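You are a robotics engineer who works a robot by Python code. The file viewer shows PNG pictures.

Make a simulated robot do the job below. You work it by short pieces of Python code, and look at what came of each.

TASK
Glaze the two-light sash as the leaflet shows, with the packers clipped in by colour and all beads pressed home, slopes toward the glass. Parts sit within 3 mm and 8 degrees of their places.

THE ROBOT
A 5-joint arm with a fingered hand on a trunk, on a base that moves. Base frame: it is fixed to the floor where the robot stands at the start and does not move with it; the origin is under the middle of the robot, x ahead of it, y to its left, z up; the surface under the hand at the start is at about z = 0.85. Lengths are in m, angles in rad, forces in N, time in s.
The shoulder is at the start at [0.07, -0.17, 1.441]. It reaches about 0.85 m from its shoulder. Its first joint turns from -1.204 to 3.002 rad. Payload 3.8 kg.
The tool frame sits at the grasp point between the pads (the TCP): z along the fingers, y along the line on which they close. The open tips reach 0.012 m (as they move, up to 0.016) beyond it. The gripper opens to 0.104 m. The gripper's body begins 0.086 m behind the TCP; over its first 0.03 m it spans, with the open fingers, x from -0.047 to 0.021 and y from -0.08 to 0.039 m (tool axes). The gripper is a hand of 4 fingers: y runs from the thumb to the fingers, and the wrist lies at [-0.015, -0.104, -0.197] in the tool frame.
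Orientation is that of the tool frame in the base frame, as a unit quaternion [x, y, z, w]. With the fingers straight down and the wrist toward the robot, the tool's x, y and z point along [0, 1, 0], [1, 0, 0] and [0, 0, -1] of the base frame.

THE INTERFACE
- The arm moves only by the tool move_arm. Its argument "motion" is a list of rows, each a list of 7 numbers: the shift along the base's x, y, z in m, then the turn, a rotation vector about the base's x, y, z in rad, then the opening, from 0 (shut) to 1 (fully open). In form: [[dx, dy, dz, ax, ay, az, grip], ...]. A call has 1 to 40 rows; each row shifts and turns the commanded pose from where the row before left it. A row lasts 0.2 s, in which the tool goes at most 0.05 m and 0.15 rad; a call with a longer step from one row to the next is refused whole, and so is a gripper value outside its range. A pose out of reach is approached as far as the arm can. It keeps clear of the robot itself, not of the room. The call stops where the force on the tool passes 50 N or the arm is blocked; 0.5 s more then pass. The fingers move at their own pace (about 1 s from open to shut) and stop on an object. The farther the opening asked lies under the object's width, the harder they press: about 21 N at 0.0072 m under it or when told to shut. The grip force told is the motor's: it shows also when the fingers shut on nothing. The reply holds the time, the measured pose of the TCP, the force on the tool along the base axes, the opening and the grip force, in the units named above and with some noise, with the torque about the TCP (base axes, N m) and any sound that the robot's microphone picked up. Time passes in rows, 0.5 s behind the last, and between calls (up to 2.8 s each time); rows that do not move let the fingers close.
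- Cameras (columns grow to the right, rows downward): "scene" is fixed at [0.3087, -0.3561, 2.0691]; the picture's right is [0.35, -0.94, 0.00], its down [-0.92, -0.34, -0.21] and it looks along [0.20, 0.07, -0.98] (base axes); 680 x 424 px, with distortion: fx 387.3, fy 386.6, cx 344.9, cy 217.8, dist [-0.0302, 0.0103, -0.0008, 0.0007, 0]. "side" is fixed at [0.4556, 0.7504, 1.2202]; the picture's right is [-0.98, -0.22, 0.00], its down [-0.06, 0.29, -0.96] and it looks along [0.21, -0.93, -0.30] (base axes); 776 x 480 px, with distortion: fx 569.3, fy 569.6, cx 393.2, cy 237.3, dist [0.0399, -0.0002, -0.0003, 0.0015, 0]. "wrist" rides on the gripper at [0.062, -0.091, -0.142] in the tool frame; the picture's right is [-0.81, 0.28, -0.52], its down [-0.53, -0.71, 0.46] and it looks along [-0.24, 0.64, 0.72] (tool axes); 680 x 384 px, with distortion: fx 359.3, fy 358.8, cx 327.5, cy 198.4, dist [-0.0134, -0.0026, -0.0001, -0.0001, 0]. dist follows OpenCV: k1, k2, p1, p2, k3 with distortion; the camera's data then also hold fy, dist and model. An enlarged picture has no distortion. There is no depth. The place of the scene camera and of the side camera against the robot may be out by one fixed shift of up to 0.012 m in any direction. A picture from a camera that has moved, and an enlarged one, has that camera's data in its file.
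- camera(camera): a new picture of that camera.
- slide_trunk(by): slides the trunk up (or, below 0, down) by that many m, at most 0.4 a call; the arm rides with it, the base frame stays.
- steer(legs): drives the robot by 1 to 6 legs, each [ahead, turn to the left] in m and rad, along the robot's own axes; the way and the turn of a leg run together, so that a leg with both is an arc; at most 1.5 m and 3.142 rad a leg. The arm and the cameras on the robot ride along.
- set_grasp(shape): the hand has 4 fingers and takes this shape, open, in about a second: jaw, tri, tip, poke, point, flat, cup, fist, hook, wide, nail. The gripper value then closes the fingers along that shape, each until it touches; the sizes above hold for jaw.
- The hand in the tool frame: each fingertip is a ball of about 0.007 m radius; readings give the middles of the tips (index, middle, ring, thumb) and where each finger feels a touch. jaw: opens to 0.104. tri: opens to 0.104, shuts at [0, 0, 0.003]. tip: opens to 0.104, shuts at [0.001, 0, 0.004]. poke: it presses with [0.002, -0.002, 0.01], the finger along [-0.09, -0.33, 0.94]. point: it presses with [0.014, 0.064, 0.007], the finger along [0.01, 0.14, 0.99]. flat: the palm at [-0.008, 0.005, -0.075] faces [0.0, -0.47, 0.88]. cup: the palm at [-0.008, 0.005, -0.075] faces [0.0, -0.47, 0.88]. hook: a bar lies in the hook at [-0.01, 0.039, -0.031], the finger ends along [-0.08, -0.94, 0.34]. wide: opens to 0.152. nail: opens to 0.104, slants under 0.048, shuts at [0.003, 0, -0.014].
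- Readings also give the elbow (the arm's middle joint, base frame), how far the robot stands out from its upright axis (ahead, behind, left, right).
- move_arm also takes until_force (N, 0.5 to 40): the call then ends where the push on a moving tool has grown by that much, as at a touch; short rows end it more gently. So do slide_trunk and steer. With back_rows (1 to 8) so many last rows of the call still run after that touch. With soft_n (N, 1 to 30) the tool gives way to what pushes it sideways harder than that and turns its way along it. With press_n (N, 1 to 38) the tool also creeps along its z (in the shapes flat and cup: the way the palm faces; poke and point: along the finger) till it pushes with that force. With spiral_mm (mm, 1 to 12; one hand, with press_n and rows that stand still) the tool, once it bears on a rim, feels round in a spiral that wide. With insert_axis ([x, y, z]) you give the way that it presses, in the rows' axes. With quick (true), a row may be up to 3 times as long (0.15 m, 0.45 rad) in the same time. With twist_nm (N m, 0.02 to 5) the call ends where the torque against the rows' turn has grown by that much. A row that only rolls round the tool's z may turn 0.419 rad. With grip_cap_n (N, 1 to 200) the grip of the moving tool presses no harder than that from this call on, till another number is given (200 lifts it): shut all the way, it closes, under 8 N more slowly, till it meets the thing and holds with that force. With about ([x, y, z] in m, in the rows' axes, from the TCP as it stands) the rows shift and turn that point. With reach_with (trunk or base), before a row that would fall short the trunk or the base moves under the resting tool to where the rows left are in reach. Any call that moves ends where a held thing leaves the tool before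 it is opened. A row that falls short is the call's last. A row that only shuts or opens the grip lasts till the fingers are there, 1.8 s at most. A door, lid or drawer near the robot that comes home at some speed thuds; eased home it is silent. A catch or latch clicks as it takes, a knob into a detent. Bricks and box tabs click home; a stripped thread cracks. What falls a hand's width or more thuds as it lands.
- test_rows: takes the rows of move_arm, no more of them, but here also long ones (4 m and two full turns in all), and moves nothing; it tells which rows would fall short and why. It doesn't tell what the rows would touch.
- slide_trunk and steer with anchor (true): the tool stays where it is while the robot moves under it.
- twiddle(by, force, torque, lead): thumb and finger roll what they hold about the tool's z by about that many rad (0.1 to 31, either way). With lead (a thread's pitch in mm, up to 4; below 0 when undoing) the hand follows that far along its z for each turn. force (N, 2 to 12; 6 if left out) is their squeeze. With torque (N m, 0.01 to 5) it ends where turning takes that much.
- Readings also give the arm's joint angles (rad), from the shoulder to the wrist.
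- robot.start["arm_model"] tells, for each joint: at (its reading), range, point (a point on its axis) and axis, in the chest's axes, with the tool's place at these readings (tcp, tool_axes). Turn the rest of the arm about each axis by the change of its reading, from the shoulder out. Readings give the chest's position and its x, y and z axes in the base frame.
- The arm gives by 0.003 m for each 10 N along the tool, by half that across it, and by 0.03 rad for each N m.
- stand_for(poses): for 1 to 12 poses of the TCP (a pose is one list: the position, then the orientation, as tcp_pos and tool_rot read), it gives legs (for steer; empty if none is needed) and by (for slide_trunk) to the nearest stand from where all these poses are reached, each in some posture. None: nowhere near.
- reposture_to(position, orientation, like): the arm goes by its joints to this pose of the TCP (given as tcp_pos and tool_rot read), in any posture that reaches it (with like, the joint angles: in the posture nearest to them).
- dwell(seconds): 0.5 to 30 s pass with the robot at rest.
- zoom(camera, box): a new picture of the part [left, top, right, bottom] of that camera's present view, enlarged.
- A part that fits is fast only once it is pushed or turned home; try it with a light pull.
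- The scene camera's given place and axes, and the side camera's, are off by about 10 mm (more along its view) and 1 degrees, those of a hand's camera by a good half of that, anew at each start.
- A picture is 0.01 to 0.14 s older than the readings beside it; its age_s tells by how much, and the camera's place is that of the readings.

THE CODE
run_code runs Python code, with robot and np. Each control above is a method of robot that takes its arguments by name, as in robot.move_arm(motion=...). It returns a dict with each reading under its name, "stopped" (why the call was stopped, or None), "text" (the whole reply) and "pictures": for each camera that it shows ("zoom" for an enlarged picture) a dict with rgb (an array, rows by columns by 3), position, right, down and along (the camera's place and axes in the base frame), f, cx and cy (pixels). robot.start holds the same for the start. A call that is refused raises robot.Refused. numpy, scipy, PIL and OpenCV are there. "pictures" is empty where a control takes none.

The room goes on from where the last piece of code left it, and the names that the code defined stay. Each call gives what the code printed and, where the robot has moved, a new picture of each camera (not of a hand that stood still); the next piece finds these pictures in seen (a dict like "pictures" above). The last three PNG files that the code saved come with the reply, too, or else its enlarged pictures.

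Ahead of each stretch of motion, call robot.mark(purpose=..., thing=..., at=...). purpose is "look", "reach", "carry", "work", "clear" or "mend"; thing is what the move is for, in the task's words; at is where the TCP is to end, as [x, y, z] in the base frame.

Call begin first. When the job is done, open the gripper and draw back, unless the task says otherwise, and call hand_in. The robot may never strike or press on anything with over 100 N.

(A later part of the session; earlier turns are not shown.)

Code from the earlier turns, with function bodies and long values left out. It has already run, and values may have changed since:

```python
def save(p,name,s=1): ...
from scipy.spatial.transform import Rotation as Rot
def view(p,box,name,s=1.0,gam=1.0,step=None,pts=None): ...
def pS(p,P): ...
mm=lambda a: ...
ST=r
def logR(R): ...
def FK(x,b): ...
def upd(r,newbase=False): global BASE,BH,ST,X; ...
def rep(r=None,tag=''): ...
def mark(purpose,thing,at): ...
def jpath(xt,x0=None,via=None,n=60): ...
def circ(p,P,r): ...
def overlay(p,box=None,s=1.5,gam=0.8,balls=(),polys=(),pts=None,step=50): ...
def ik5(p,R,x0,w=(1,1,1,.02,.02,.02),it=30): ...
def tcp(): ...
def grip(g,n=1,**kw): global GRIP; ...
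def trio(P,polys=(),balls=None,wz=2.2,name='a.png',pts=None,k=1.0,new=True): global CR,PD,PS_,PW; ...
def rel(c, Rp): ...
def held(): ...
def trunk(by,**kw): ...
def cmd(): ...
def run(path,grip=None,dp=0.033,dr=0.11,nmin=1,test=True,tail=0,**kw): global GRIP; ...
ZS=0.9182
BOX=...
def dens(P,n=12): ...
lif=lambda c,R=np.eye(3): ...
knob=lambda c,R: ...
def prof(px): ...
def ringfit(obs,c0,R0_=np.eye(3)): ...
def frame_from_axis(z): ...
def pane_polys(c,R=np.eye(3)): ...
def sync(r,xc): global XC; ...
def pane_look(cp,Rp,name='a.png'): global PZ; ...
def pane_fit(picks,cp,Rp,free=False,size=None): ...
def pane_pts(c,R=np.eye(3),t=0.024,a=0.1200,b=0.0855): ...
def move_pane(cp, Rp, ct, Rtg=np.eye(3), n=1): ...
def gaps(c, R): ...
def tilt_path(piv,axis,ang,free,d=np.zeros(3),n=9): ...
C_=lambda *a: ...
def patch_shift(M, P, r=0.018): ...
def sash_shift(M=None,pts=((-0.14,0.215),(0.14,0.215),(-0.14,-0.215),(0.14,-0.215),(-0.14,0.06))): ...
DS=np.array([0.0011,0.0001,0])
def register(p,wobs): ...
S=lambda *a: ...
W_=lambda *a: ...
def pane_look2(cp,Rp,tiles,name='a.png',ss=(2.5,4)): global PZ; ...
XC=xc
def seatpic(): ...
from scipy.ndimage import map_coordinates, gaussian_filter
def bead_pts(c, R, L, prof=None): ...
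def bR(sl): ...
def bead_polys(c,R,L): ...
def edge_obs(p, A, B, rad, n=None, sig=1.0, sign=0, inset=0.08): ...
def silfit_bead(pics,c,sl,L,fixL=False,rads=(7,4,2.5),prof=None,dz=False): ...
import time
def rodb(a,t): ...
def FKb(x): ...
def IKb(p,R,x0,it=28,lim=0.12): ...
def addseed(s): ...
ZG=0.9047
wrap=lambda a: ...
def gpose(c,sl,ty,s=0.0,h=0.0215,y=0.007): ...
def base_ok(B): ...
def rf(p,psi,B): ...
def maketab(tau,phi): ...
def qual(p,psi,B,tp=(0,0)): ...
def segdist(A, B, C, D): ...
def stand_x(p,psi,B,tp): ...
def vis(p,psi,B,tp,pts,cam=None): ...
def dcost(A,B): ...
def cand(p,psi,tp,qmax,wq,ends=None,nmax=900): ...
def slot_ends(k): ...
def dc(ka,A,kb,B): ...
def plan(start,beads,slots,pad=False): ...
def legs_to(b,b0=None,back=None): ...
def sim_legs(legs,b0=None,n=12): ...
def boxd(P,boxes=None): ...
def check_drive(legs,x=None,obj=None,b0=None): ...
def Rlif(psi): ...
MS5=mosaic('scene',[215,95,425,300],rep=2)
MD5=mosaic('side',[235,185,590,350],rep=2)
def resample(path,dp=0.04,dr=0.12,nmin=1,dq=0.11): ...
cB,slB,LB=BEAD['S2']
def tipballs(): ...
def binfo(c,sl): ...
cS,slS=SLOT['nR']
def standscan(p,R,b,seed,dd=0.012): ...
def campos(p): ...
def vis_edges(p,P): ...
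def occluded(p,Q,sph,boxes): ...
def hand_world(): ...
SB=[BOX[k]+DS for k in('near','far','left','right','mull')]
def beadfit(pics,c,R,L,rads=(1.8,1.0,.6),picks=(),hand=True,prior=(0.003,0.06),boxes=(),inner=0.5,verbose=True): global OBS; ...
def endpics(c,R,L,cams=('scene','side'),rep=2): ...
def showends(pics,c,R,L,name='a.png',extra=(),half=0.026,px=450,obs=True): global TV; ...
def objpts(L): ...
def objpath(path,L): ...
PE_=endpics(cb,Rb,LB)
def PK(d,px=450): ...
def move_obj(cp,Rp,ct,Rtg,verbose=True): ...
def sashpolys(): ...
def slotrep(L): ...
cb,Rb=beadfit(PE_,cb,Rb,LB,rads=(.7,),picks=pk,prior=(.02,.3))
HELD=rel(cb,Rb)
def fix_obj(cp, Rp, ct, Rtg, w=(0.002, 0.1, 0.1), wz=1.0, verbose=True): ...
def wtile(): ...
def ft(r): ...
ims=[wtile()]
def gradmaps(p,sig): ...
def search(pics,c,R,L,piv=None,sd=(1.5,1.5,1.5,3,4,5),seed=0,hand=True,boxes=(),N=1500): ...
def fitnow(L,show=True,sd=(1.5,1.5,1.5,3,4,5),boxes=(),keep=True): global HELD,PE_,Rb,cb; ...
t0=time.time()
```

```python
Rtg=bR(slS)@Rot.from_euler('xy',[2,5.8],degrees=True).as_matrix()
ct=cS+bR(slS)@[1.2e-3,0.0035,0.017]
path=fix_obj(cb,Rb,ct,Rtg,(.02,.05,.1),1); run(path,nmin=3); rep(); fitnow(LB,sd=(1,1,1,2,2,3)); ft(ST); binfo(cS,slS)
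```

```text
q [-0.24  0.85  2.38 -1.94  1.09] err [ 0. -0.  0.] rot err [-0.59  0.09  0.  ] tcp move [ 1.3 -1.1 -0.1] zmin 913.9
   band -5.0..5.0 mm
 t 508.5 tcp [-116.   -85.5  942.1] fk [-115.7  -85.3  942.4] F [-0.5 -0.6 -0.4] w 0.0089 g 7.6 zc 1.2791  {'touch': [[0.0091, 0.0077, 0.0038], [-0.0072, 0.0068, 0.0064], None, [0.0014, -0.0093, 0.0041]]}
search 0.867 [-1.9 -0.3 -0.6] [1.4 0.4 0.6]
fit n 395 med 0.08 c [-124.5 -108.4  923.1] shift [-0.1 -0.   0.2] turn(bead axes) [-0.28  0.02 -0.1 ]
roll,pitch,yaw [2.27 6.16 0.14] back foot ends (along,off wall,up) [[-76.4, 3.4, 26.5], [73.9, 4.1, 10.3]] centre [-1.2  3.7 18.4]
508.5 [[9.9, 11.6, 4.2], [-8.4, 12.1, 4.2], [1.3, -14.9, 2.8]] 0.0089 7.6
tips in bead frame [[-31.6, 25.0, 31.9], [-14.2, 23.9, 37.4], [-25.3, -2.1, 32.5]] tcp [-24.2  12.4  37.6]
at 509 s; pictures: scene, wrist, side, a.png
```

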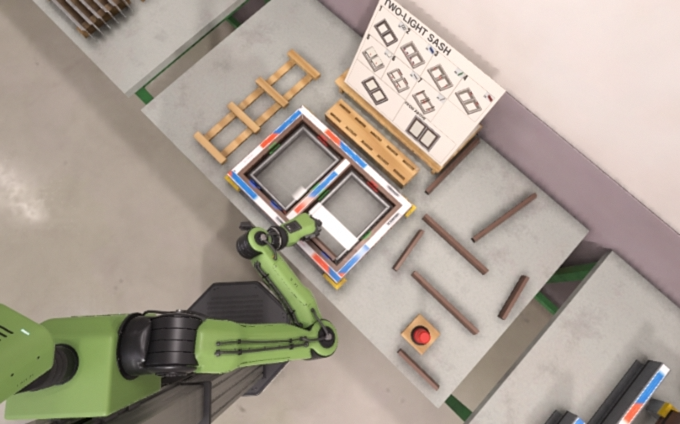

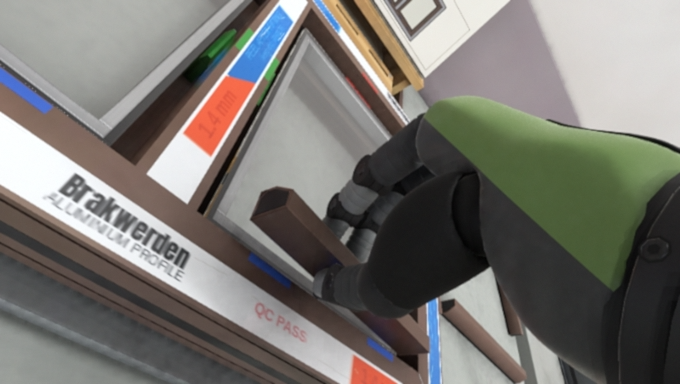

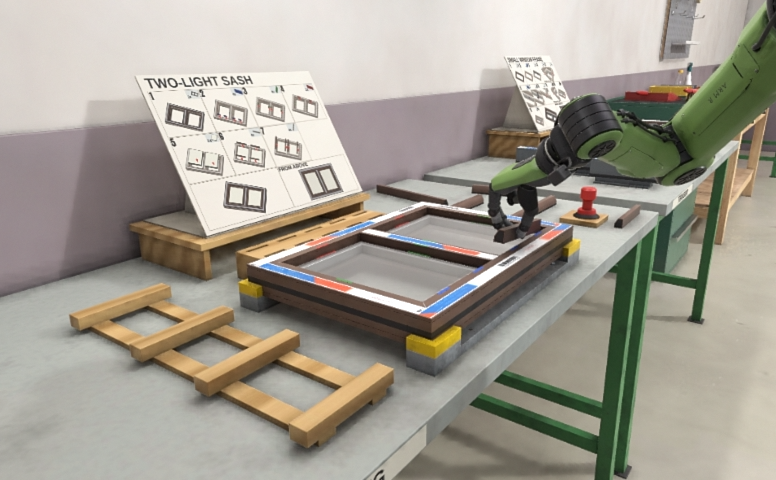

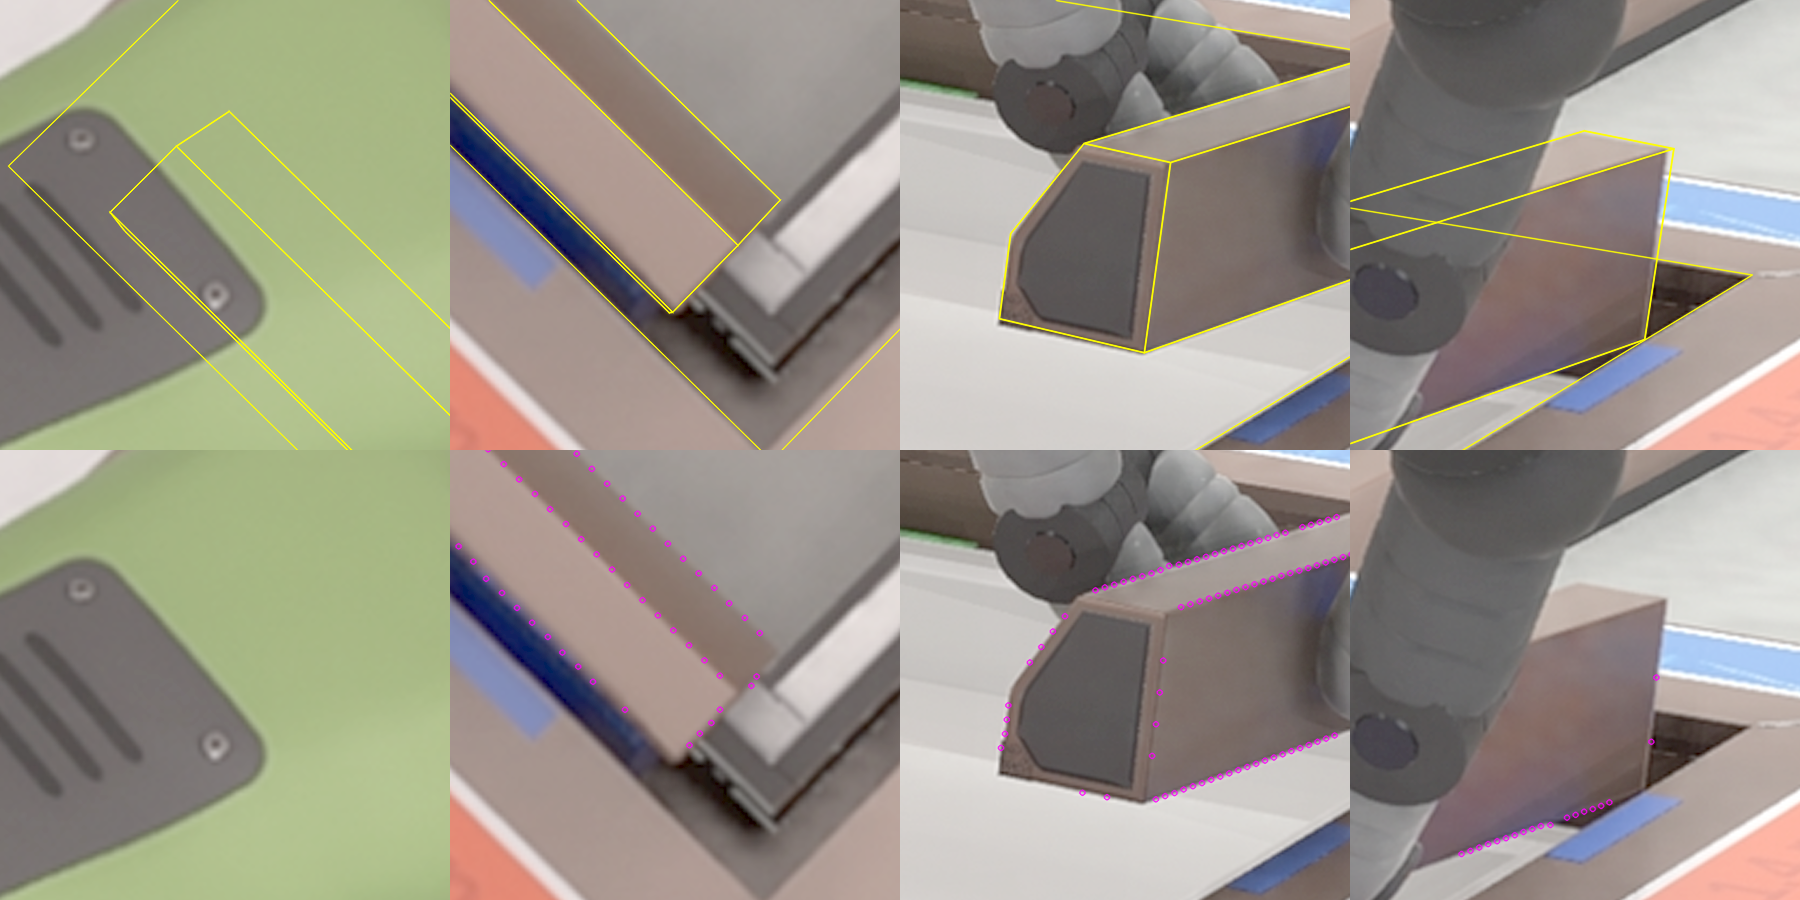

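```python
path=fix_obj(cb,Rb,cb+bR(slS)@[0.0018,-0.0013,0],Rb,(.02,.05,.1),1); run(path,nmin=1); rep()
trunk(-0.013,until_force=3); rep(); fitnow(LB,sd=(1,1,1,2,2,2)); ft(ST); binfo(cS,slS)
```

```text
q [-0.25  0.86  2.38 -1.94  1.1 ] err [-0.  0. -0.] rot err [ 0.19 -0.03 -0.  ] tcp move [-1.4 -1.8  0. ] zmin 915.0
 t 509.0 tcp [-116.5  -87.7  941.6] fk [-116.9  -87.3  942. ] F [ 0.9 -0.5 -0.2] w 0.0089 g 8.2 zc 1.279  {'touch': [[0.0089, 0.0085, 0.0046], [-0.0084, 0.0076, 0.0069], None, [0.0005, -0.0091, 0.0045]]}
 t 510.3 tcp [-115.9  -86.8  933.1] fk [-116.5  -87.1  933.3] F [ 0.7 -1.2  0.1] w 0.0088 g 8.4 zc 1.2704 the force on the tool changed by as much as was asked; the commanded pose is now the measured one {'touch': [[0.0092, 0.0073, 0.0033], [-0.0075, 0.0067, 0.0055], None, [0.0011, -0.0087, 0.0043]]}
search 0.874 [0.1 0.3 1.2] [-0.8  0.8  0.9]
fit n 348 med 0.08 c [-124.7 -110.4  915.5] shift [-0.2 -0.4  0.5] turn(bead axes) [-0.8  -0.2  -0.17]
roll,pitch,yaw [0.79 6.67 1.02] back foot ends (along,off wall,up) [[-74.3, 2.1, 19.6], [75.9, 5.0, 2.0]] centre [ 0.8  3.5 10.8]
510.3 [[9.9, 11.6, 4.2], [-8.4, 12.1, 4.2], [1.4, -13.3, 3.6]] 0.0088 8.4
tips in bead frame [[-30.3, 25.0, 22.9], [-12.9, 23.9, 28.4], [-23.7, -0.4, 22.9]] tcp [-22.7  12.   28.5]
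at 510 s; pictures: scene, wrist, side, a.png
```

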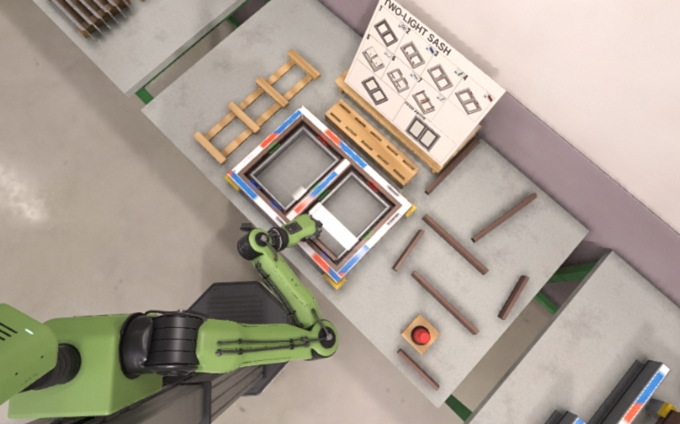

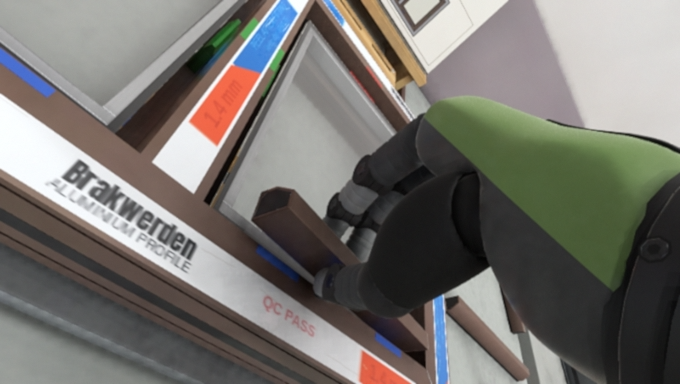

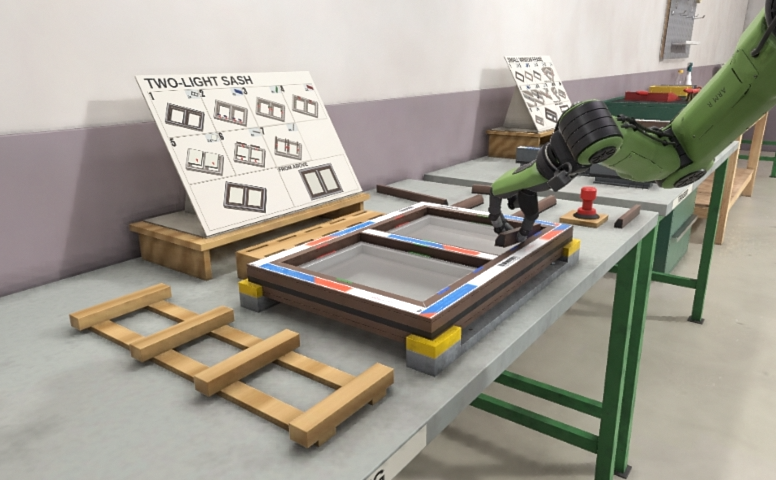

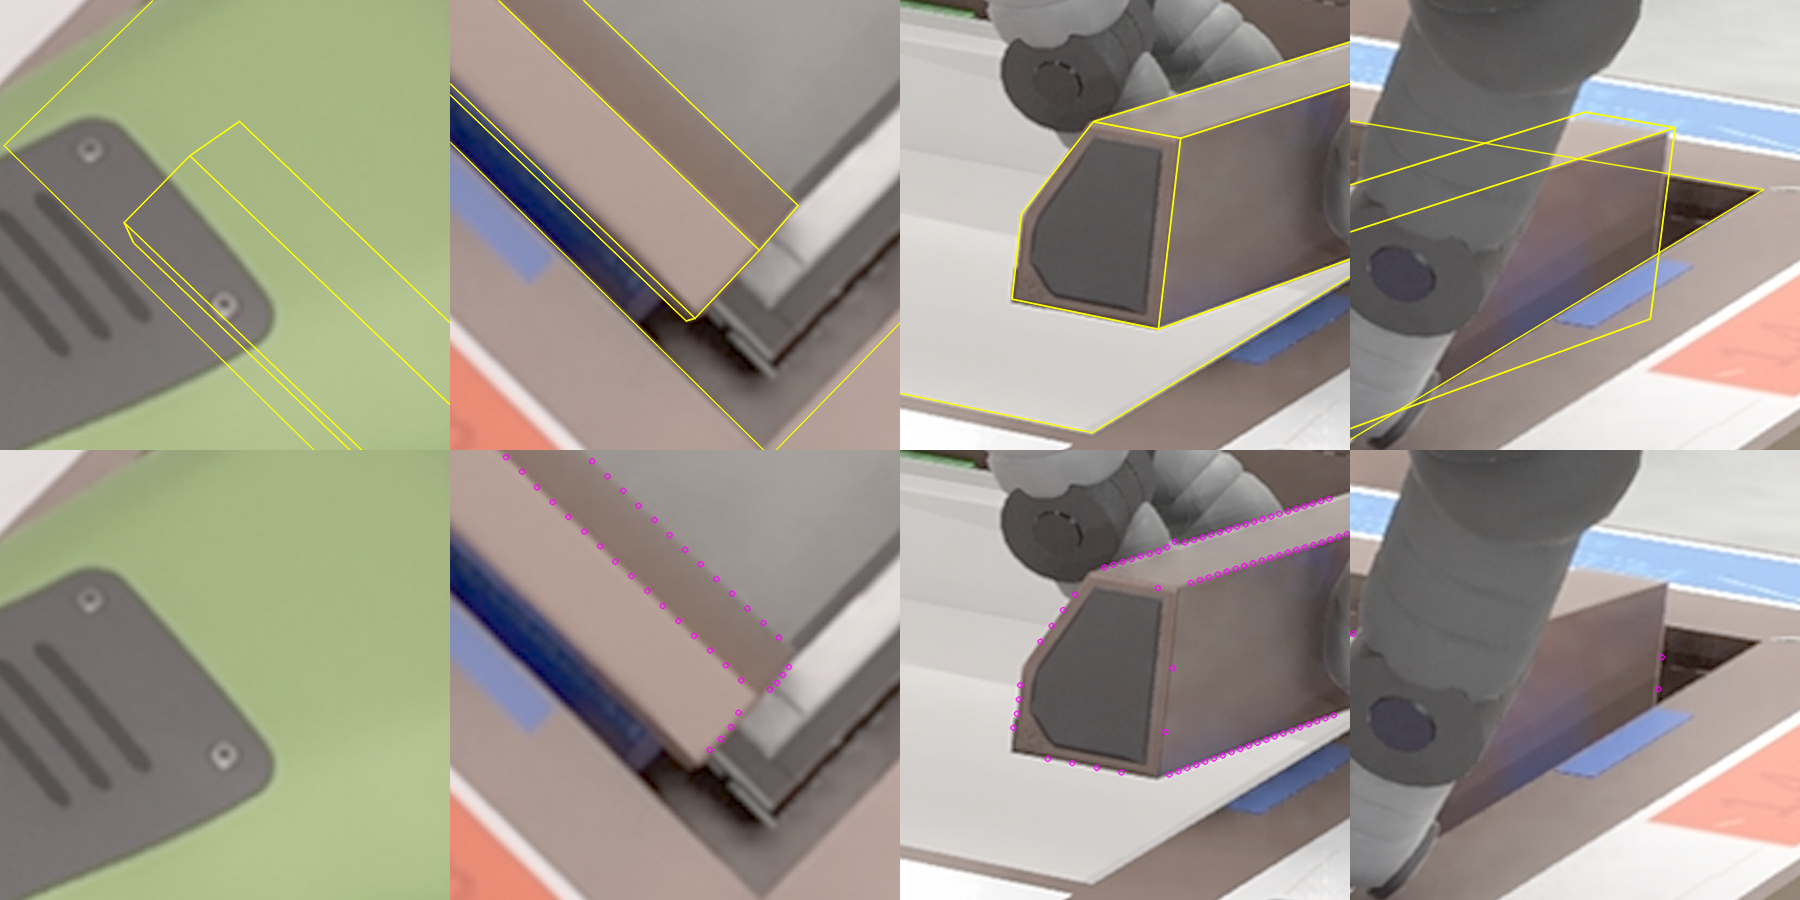

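```python
grip(0.3); rep()
def fitfree(L,c=None,R=None,sd=(1.5,2,1,4,1,1.5),show=True,boxes=(),cams=('scene','side')):
    global PE_,cb,Rb
    cb=cS+bR(slS)@[0,0.002,0] if c is None else c; Rb=bR(slS) if R is None else R
    PE_=endpics(cb,Rb,L,cams); cb,Rb=search(PE_,cb,Rb,L,piv=cb,sd=sd,boxes=boxes,N=800); cb,Rb=beadfit(PE_,cb,Rb,L,rads=(1.0,.6),boxes=boxes); slotrep(L)
    if show: showends(PE_,cb,Rb,L,extra=sashpolys())
fitfree(LB); binfo(cS,slS)
```

```text
t 511.8 tcp [-116.4  -86.7  933.3] fk [-116.5  -87.1  933.3] F [ 0.3 -0.7  0.4] w 0.0363 g 0.1 zc 1.2705  {'touch': [None, None, None, [0.0041, -0.0305, 0.0106]]}
search 0.852 [1.3 1.2 0.5] [ 1.6  0.1 -0.2]
fit n 351 med 0.1 c [-125.4 -111.5  905.6] shift [-0.4 -0.5  0.4] turn(bead axes) [-1.35 -0.4  -0.1 ]
roll,pitch,yaw [ 0.23 -0.3  -0.32] back foot ends (along,off wall,up) [[-73.7, 3.2, 0.5], [77.5, 2.4, 1.3]] centre [1.9 2.8 0.9]
tips in bead frame [[-29.0, 36.0, 24.5], [-12.7, 34.1, 30.3], [-24.4, -15.3, 23.4]] tcp [-22.7  11.7  28.6]
at 512 s; pictures: scene, wrist, side, a.png
```

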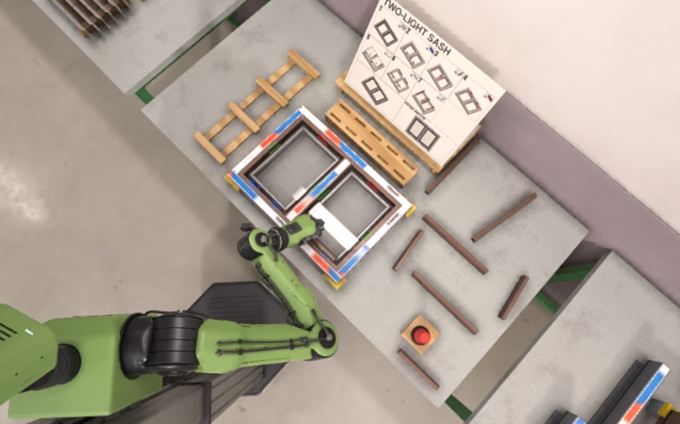

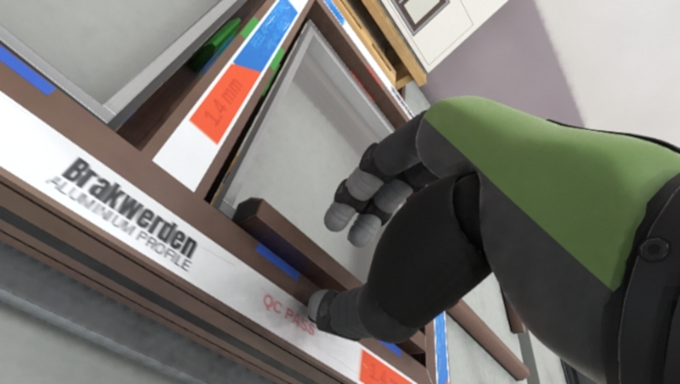

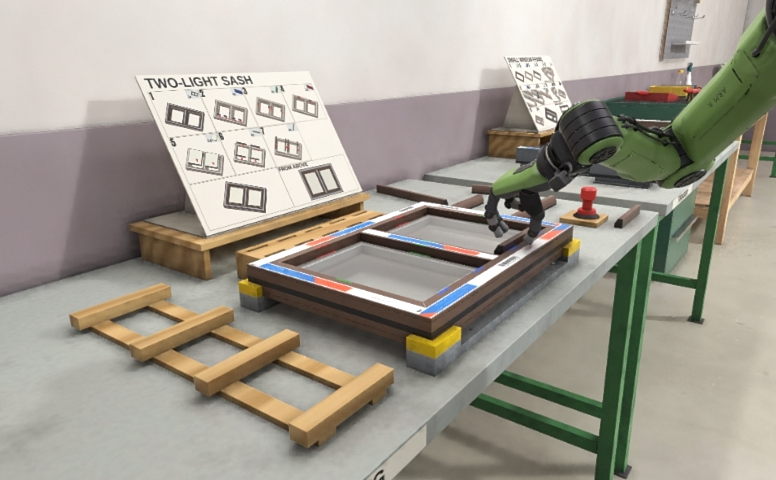

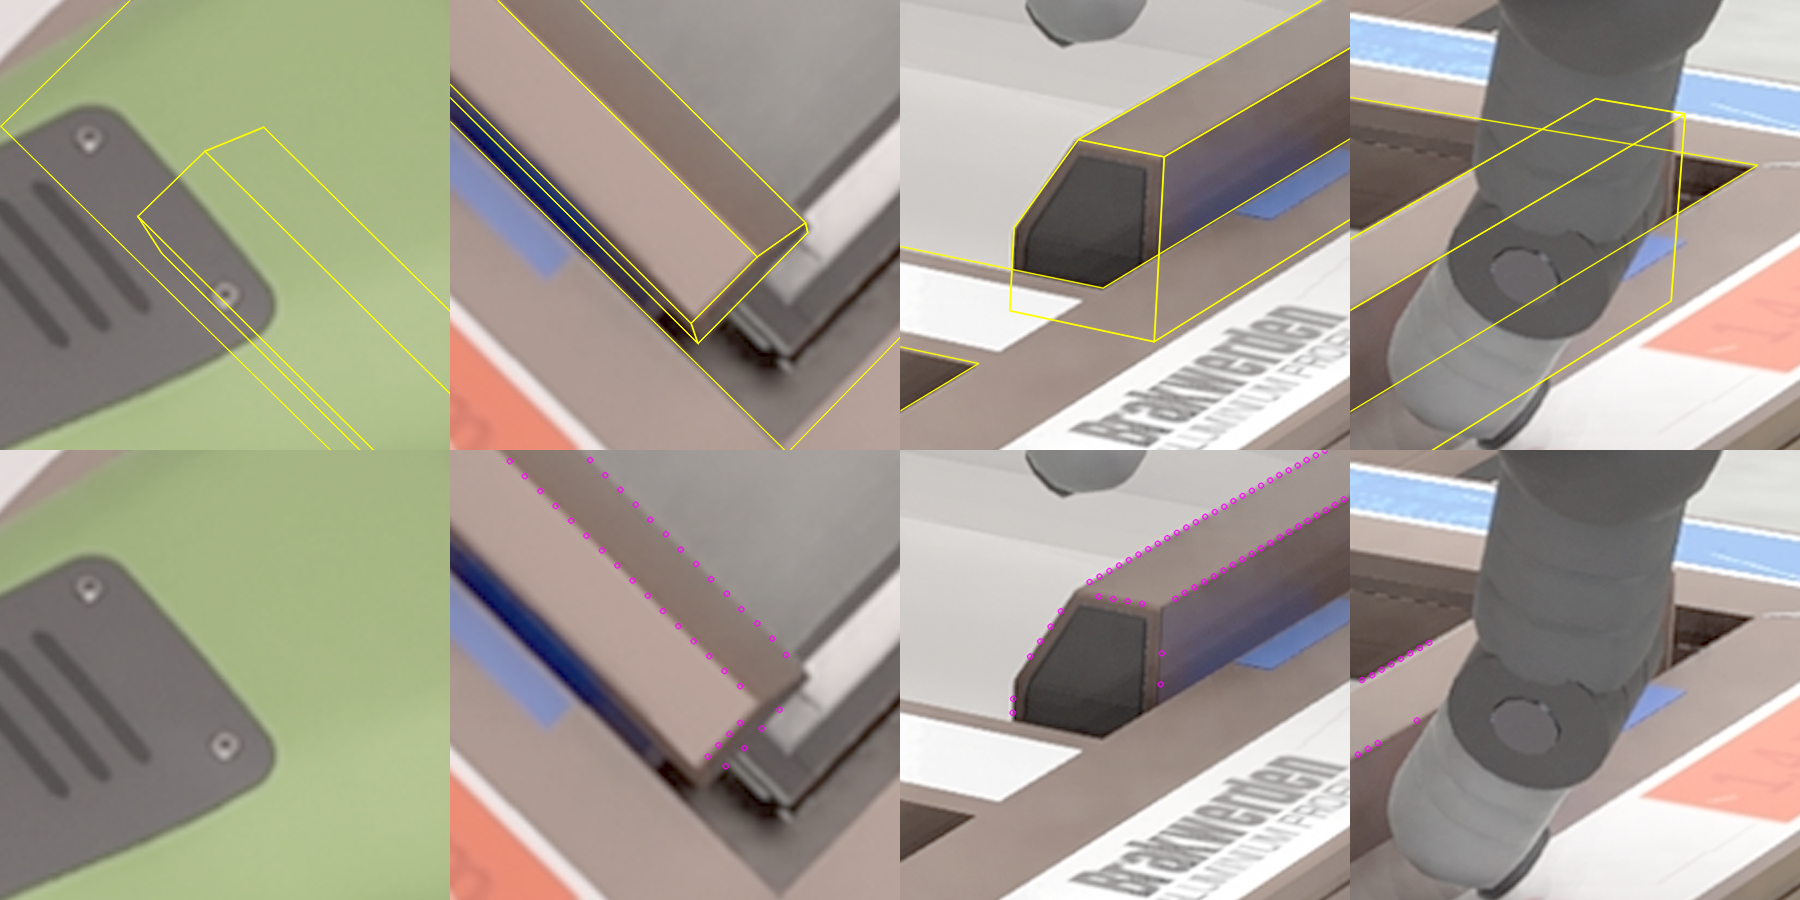

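```python
def wall_scan(p,ax,val,rng,z=ZS,half=0.004):
    s=np.arange(-half,half+1e-6,0.0001); t=np.linspace(*rng,120); P=np.zeros((len(s),len(t),3)); P[...,ax]=val+s[:,None]; P[...,1-ax]=t; P[...,2]=z
    U=pS(p,P.reshape(-1,3)); im=p['rgb'].astype(float).mean(2); pr=map_coordinates(im,U[:,::-1].T,order=3).reshape(len(s),len(t)); return s,pr
def edge_at(s,pr):
    m=np.median(pr,1); g=np.abs(np.gradient(gaussian_filter(m,2))); i=g[8:-8].argmax()+8; w=g[i-6:i+7]**3; return (s[i-6:i+7]*w).sum()/w.sum(),m[max(i-14,0)],m[min(i+14,len(m)-1)]
for nm,ax,val,rngs in(('near',0,-.1293,((-.2,-.185),(-.125,-.09),(-.035,-.02),(.02,.035),(.09,.125),(.185,.2))),('far',0,.1293,((-.19,-.14),(-.08,-.03),(.03,.08),(.14,.19))),('right',1,-.2044,((-.115,-.04),(.04,.115))),('mR',1,-.015,((-.115,-.04),(.04,.115))),('mL',1,.015,((-.115,-.04),(.04,.115))),('left',1,.2044,((-.115,-.04),(.04,.115)))):
    o=[]
    for r in rngs:
        e,a,b=edge_at(*wall_scan(MS5,ax,val+DS[ax],r,half=.003)); o.append((round((val+DS[ax]+e)*1000,2),int(a),int(b)))
    print(nm,[(float(a),b,c) for a,b,c in o])
ims=[]
for c in([-.1282,-.2043],[.1304,-.2043],[-.1282,-.015],[.1304,-.015],[-.1282,.015],[.1304,.015],[-.1282,.2045],[.1304,.2045]):
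    u,v=pS(MS5,np.r_[c,ZS])[0]; ims.append(overlay(MS5,[int(u)-25,int(v)-25,int(u)+25,int(v)+25],s=9,gam=.6,polys=[dens(Q,1) for Q in sashpolys()],step=None))
save(np.vstack([np.hstack(ims[:4]),np.hstack(ims[4:])]),'a.png')
```

```text
near [(-128.58, 126, 93), (-128.52, 115, 75), (-128.44, 102, 43), (-128.45, 98, 31), (-128.48, 110, 56), (-128.35, 109, 22)]
far [(129.45, 51, 112), (129.43, 48, 114), (129.52, 50, 111), (129.56, 49, 111)]
right [(-203.28, 127, 65), (-203.26, 110, 42)]
mR [(-14.21, 43, 113), (-14.2, 54, 120)]
mL [(15.96, 128, 46), (16.1, 120, 26)]
left [(205.18, 58, 120), (205.15, 48, 113)]
at 512 s; pictures: a.png
```

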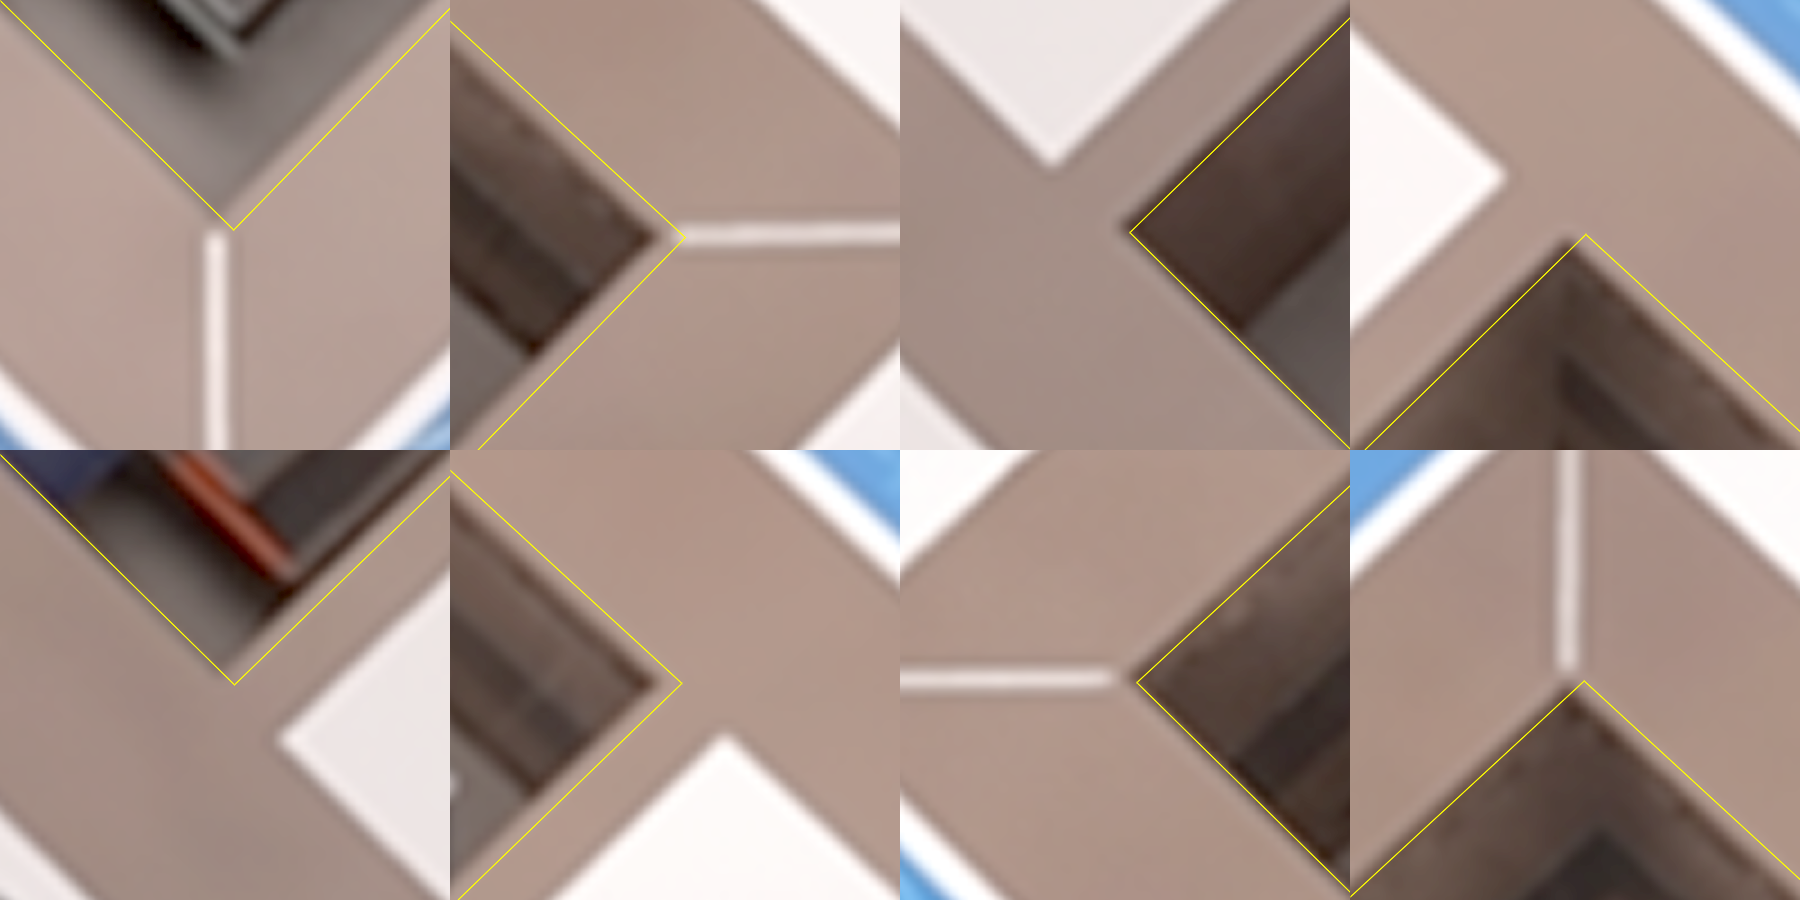

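```python
for nm,ax,val,rngs in(('near',0,-.1293,((-.19,-.17),(-.125,-.09),(.025,.04),(.09,.125),(.18,.195))),('far',0,.1293,((-.19,-.14),(-.08,-.03),(.03,.08),(.14,.19))),('right',1,-.2044,((-.115,-.04),(.04,.115))),('mR',1,-.015,((-.115,-.04),(.04,.115))),('mL',1,.015,((-.115,-.04),(.04,.115))),('left',1,.2044,((-.115,-.04),(.04,.115)))):
    o=[]
    for r in rngs:
        e,a,b=edge_at(*wall_scan(MD5,ax,val+DS[ax],r,half=.003)); o.append((round((val+DS[ax]+e)*1000,2),int(a),int(b)))
    print(nm,[(float(a),b,c) for a,b,c in o])
ims=[]
for c in([-.1282,-.2043],[.1304,-.2043],[-.1282,-.015],[.1304,-.015],[-.1282,.015],[.1304,.015],[-.1282,.2045],[.1304,.2045]):
    u,v=pS(MD5,np.r_[c,ZS])[0]; ims.append(overlay(MD5,[int(u)-45,int(v)-45,int(u)+45,int(v)+45],s=5,gam=.6,polys=[dens(Q,1) for Q in sashpolys()],step=None))
save(np.vstack([np.hstack(ims[:4]),np.hstack(ims[4:])]),'a.png')
```

```text
near [(-128.37, 117, 27), (-128.44, 114, 176), (-128.36, 101, 21), (-128.43, 113, 162), (-128.42, 112, 166)]
far [(129.97, 64, 140), (130.0, 54, 136), (130.01, 52, 131), (130.09, 58, 129)]
right [(-203.68, 131, 45), (-203.76, 141, 43)]
mR [(-14.38, 171, 110), (-14.46, 143, 121)]
mL [(15.63, 116, 45), (15.66, 129, 43)]
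left [(205.03, 170, 115), (204.79, 137, 121)]
at 512 s; pictures: a.png
```

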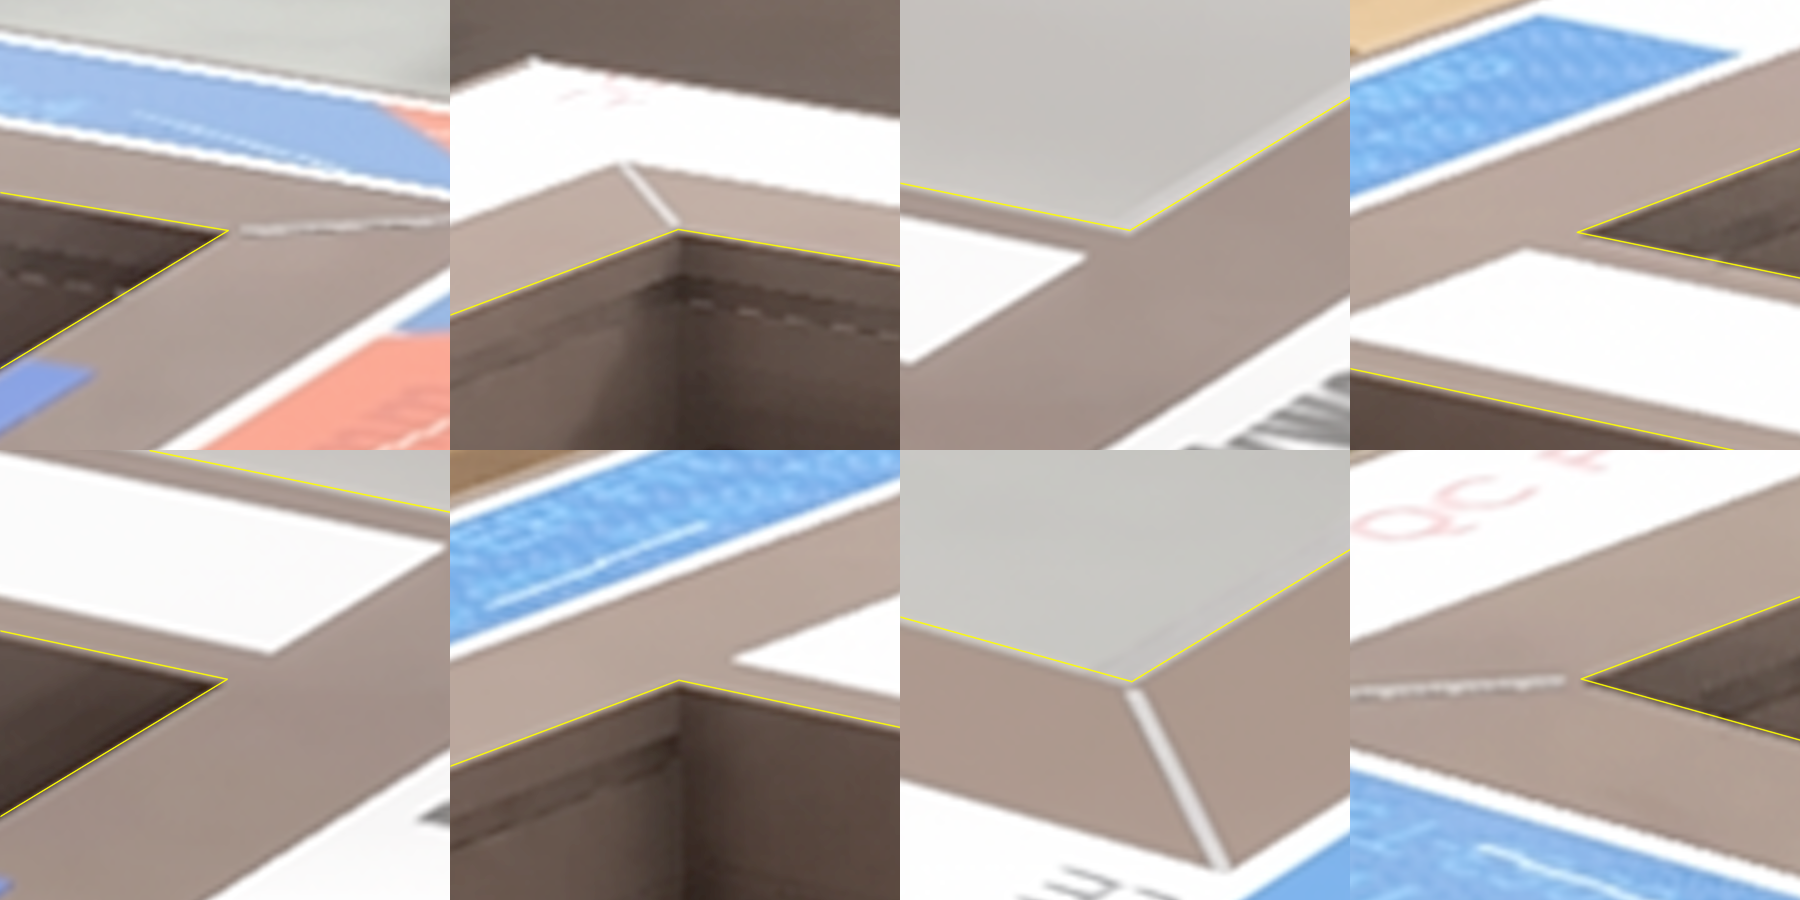

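```python
DS0=DS.copy(); DS=np.array([0.0007,0.0008,0]); HU,V0,V1=0.1292,0.015,0.2043; VC=(V0+V1)/2
SLOT={'nL':(np.array([-HU,VC,ZG])+DS,0),'nR':(np.array([-HU,-VC,ZG])+DS,0),'fL':(np.array([HU,VC,ZG])+DS,180),'fR':(np.array([HU,-VC,ZG])+DS,180),
      'sL':(np.array([0,V1,ZG])+DS,-90),'mL':(np.array([0,V0,ZG])+DS,90),'mR':(np.array([0,-V0,ZG])+DS,-90),'sR':(np.array([0,-V1,ZG])+DS,90)}
def sashpolys(): return [np.array([[-HU,s*V0,ZS],[HU,s*V0,ZS],[HU,s*V1,ZS],[-HU,s*V1,ZS]])+DS for s in(-1,1)]
SB=[BOX[k]+DS for k in('near','far','left','right','mull')]
cS,slS=SLOT['nR']; slotrep(LB)
pP=cS+bR(slS)@[0.002,0.0088,0.037]
mark('work','short bead',pP-[0,0,0.004])
trunk(0.009); rep()
p,R=cmd(); xt=ik5(np.r_[pP[:2],p[2]],R,XC); print(xt.round(2),np.degrees(logR(R.T@FK(xt,BASE)[1])).round(1))
run(jpath(xt,XC,n=8),grip=0.0,nmin=3,tail=2,grip_cap_n=200); rep(); binfo(cS,slS)
```

```text
roll,pitch,yaw [ 0.23 -0.3  -0.32] back foot ends (along,off wall,up) [[-73.0, 3.5, 0.5], [78.2, 2.7, 1.3]] centre [2.6 3.1 0.9]
 t 512.6 tcp [-117.9  -87.3  943. ] fk [-117.1  -87.2  942.9] F [ 0.4 -0.2  0.4] w 0.0315 g 0.0 zc 1.2789  
[-0.36  0.95  2.41 -1.92  1.21  1.28] [-2.1 -1.8  1.1]
   band -5.0..5.0 mm
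 t 514.0 tcp [-119.4 -110.1  941.4] fk [-119.4 -110.6  941.9] F [-0.1  0.8  0.3] w 0.0 g 5.1 zc 1.2782  
tips in bead frame [[-6.2, 17.0, 31.4], [11.9, 13.2, 36.4], [2.5, 3.3, 32.1]] tcp [ 1.5  9.1 36.9]
at 514 s; pictures: scene, wrist, side
```

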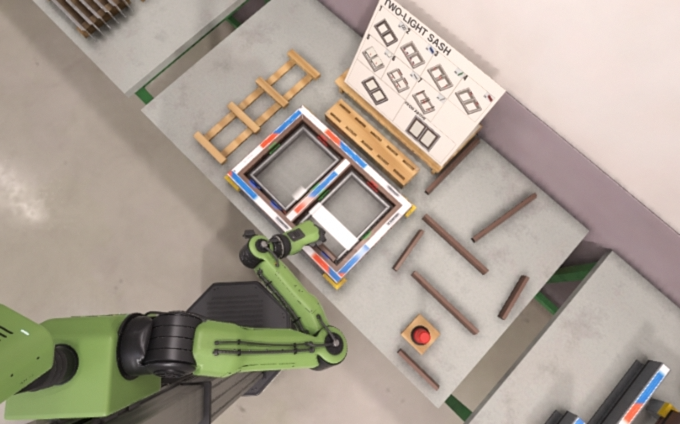

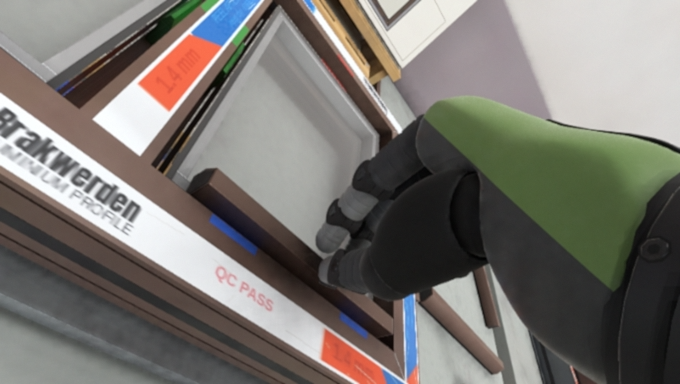

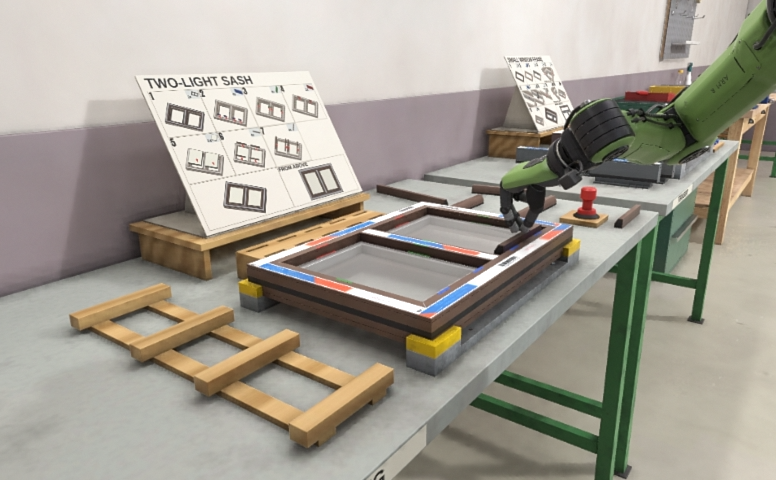

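```python
trunk(-0.0035,until_force=6); rep(); binfo(cS,slS)
fitfree(LB,cb,Rb,sd=(.7,.7,.5,2,.4,.5))
```

```text
t 515.0 tcp [-120.1 -110.6  938.4] fk [-119.7 -111.3  938.9] F [0.1 0.3 0. ] w 0.0 g 20.8 zc 1.2782  
tips in bead frame [[-5.8, 16.3, 28.4], [11.3, 5.9, 34.7], [0.5, 10.3, 32.0]] tcp [ 2.1  8.6 33.9]
search 0.79 [0.1 1.1 0.2] [ 1.4 -0.1 -0.1]
fit n 238 med 0.08 c [-124.6 -111.7  905.6] shift [-0.3 -0.1 -0.1] turn(bead axes) [-1.31  0.09 -0.06]
roll,pitch,yaw [ 0.34 -0.35 -0.43] back foot ends (along,off wall,up) [[-72.8, 4.5, 0.5], [78.4, 3.3, 1.4]] centre [2.8 3.9 0.9]
at 515 s; pictures: scene, wrist, side, a.png
```

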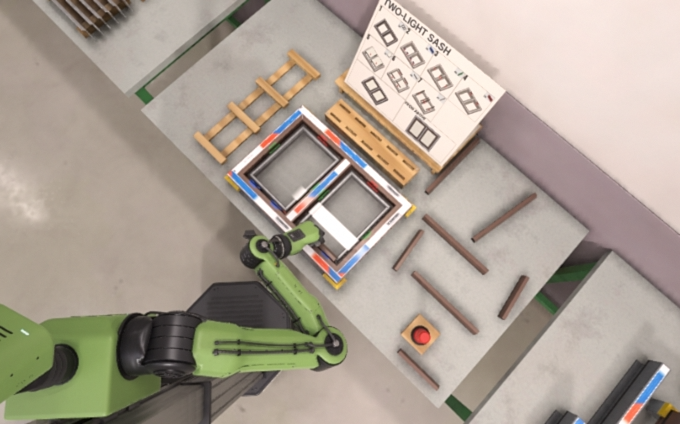

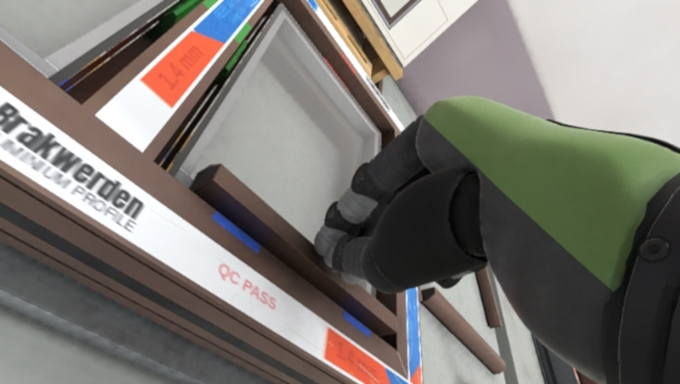

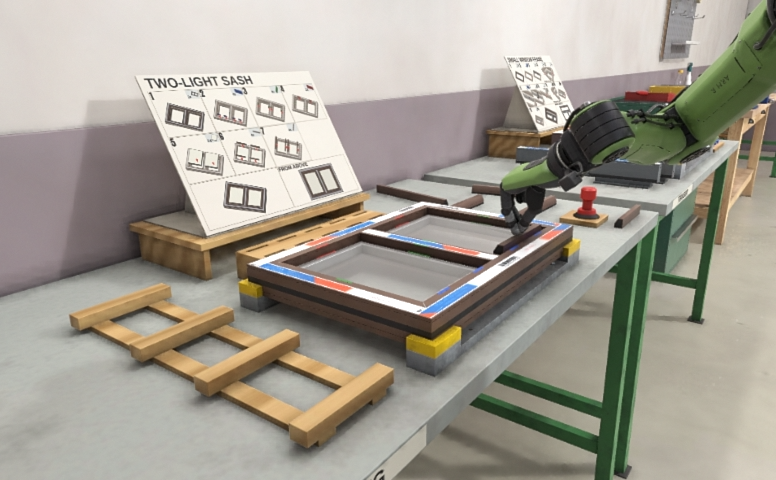

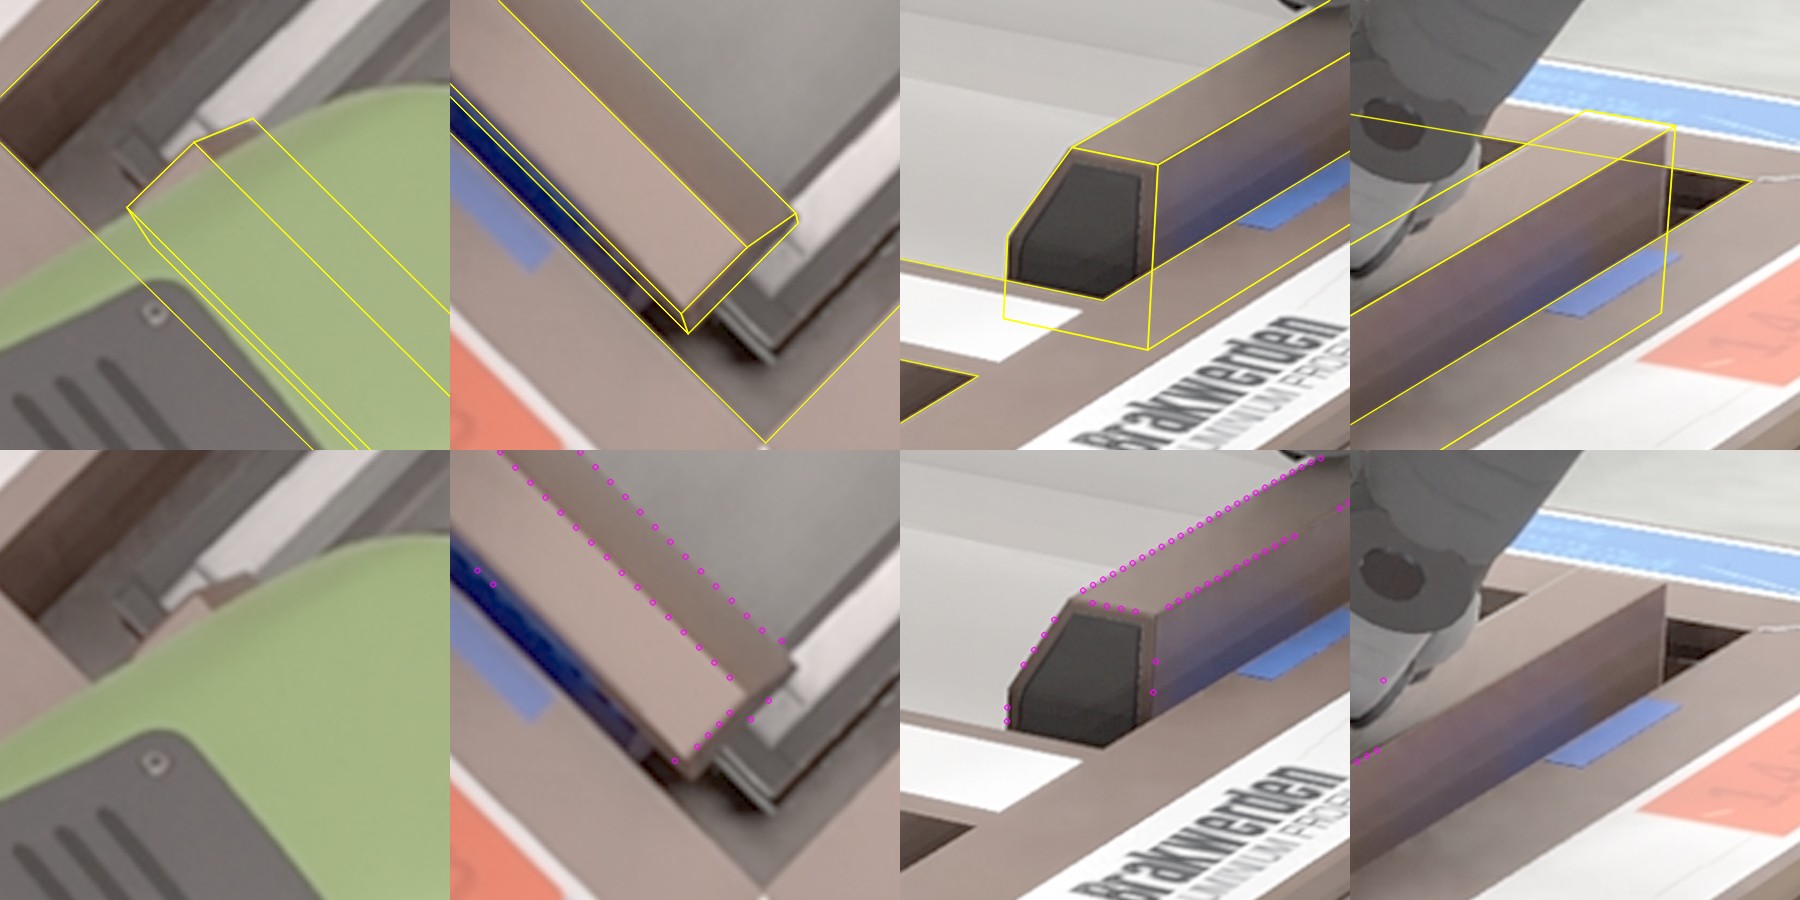

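```python
trunk(-0.0025,until_force=6); rep(); binfo(cS,slS)
trio(cS+[0.008,0,0.024],polys=bead_polys(cb,Rb,LB),k=0.7,wz=2.5)
```

```text
t 515.9 tcp [-119.8 -110.3  938. ] fk [-119.5 -111.   938.6] F [0.3 0.5 1.6] w 0.0 g 20.6 zc 1.2742 the force on the tool changed by as much as was asked; the commanded pose is now the measured one 
tips in bead frame [[-6.0, 16.6, 28.0], [11.1, 6.3, 34.3], [0.3, 10.7, 31.6]] tcp [ 1.8  8.8 33.6]
at 516 s; pictures: scene, wrist, side, a.png
```

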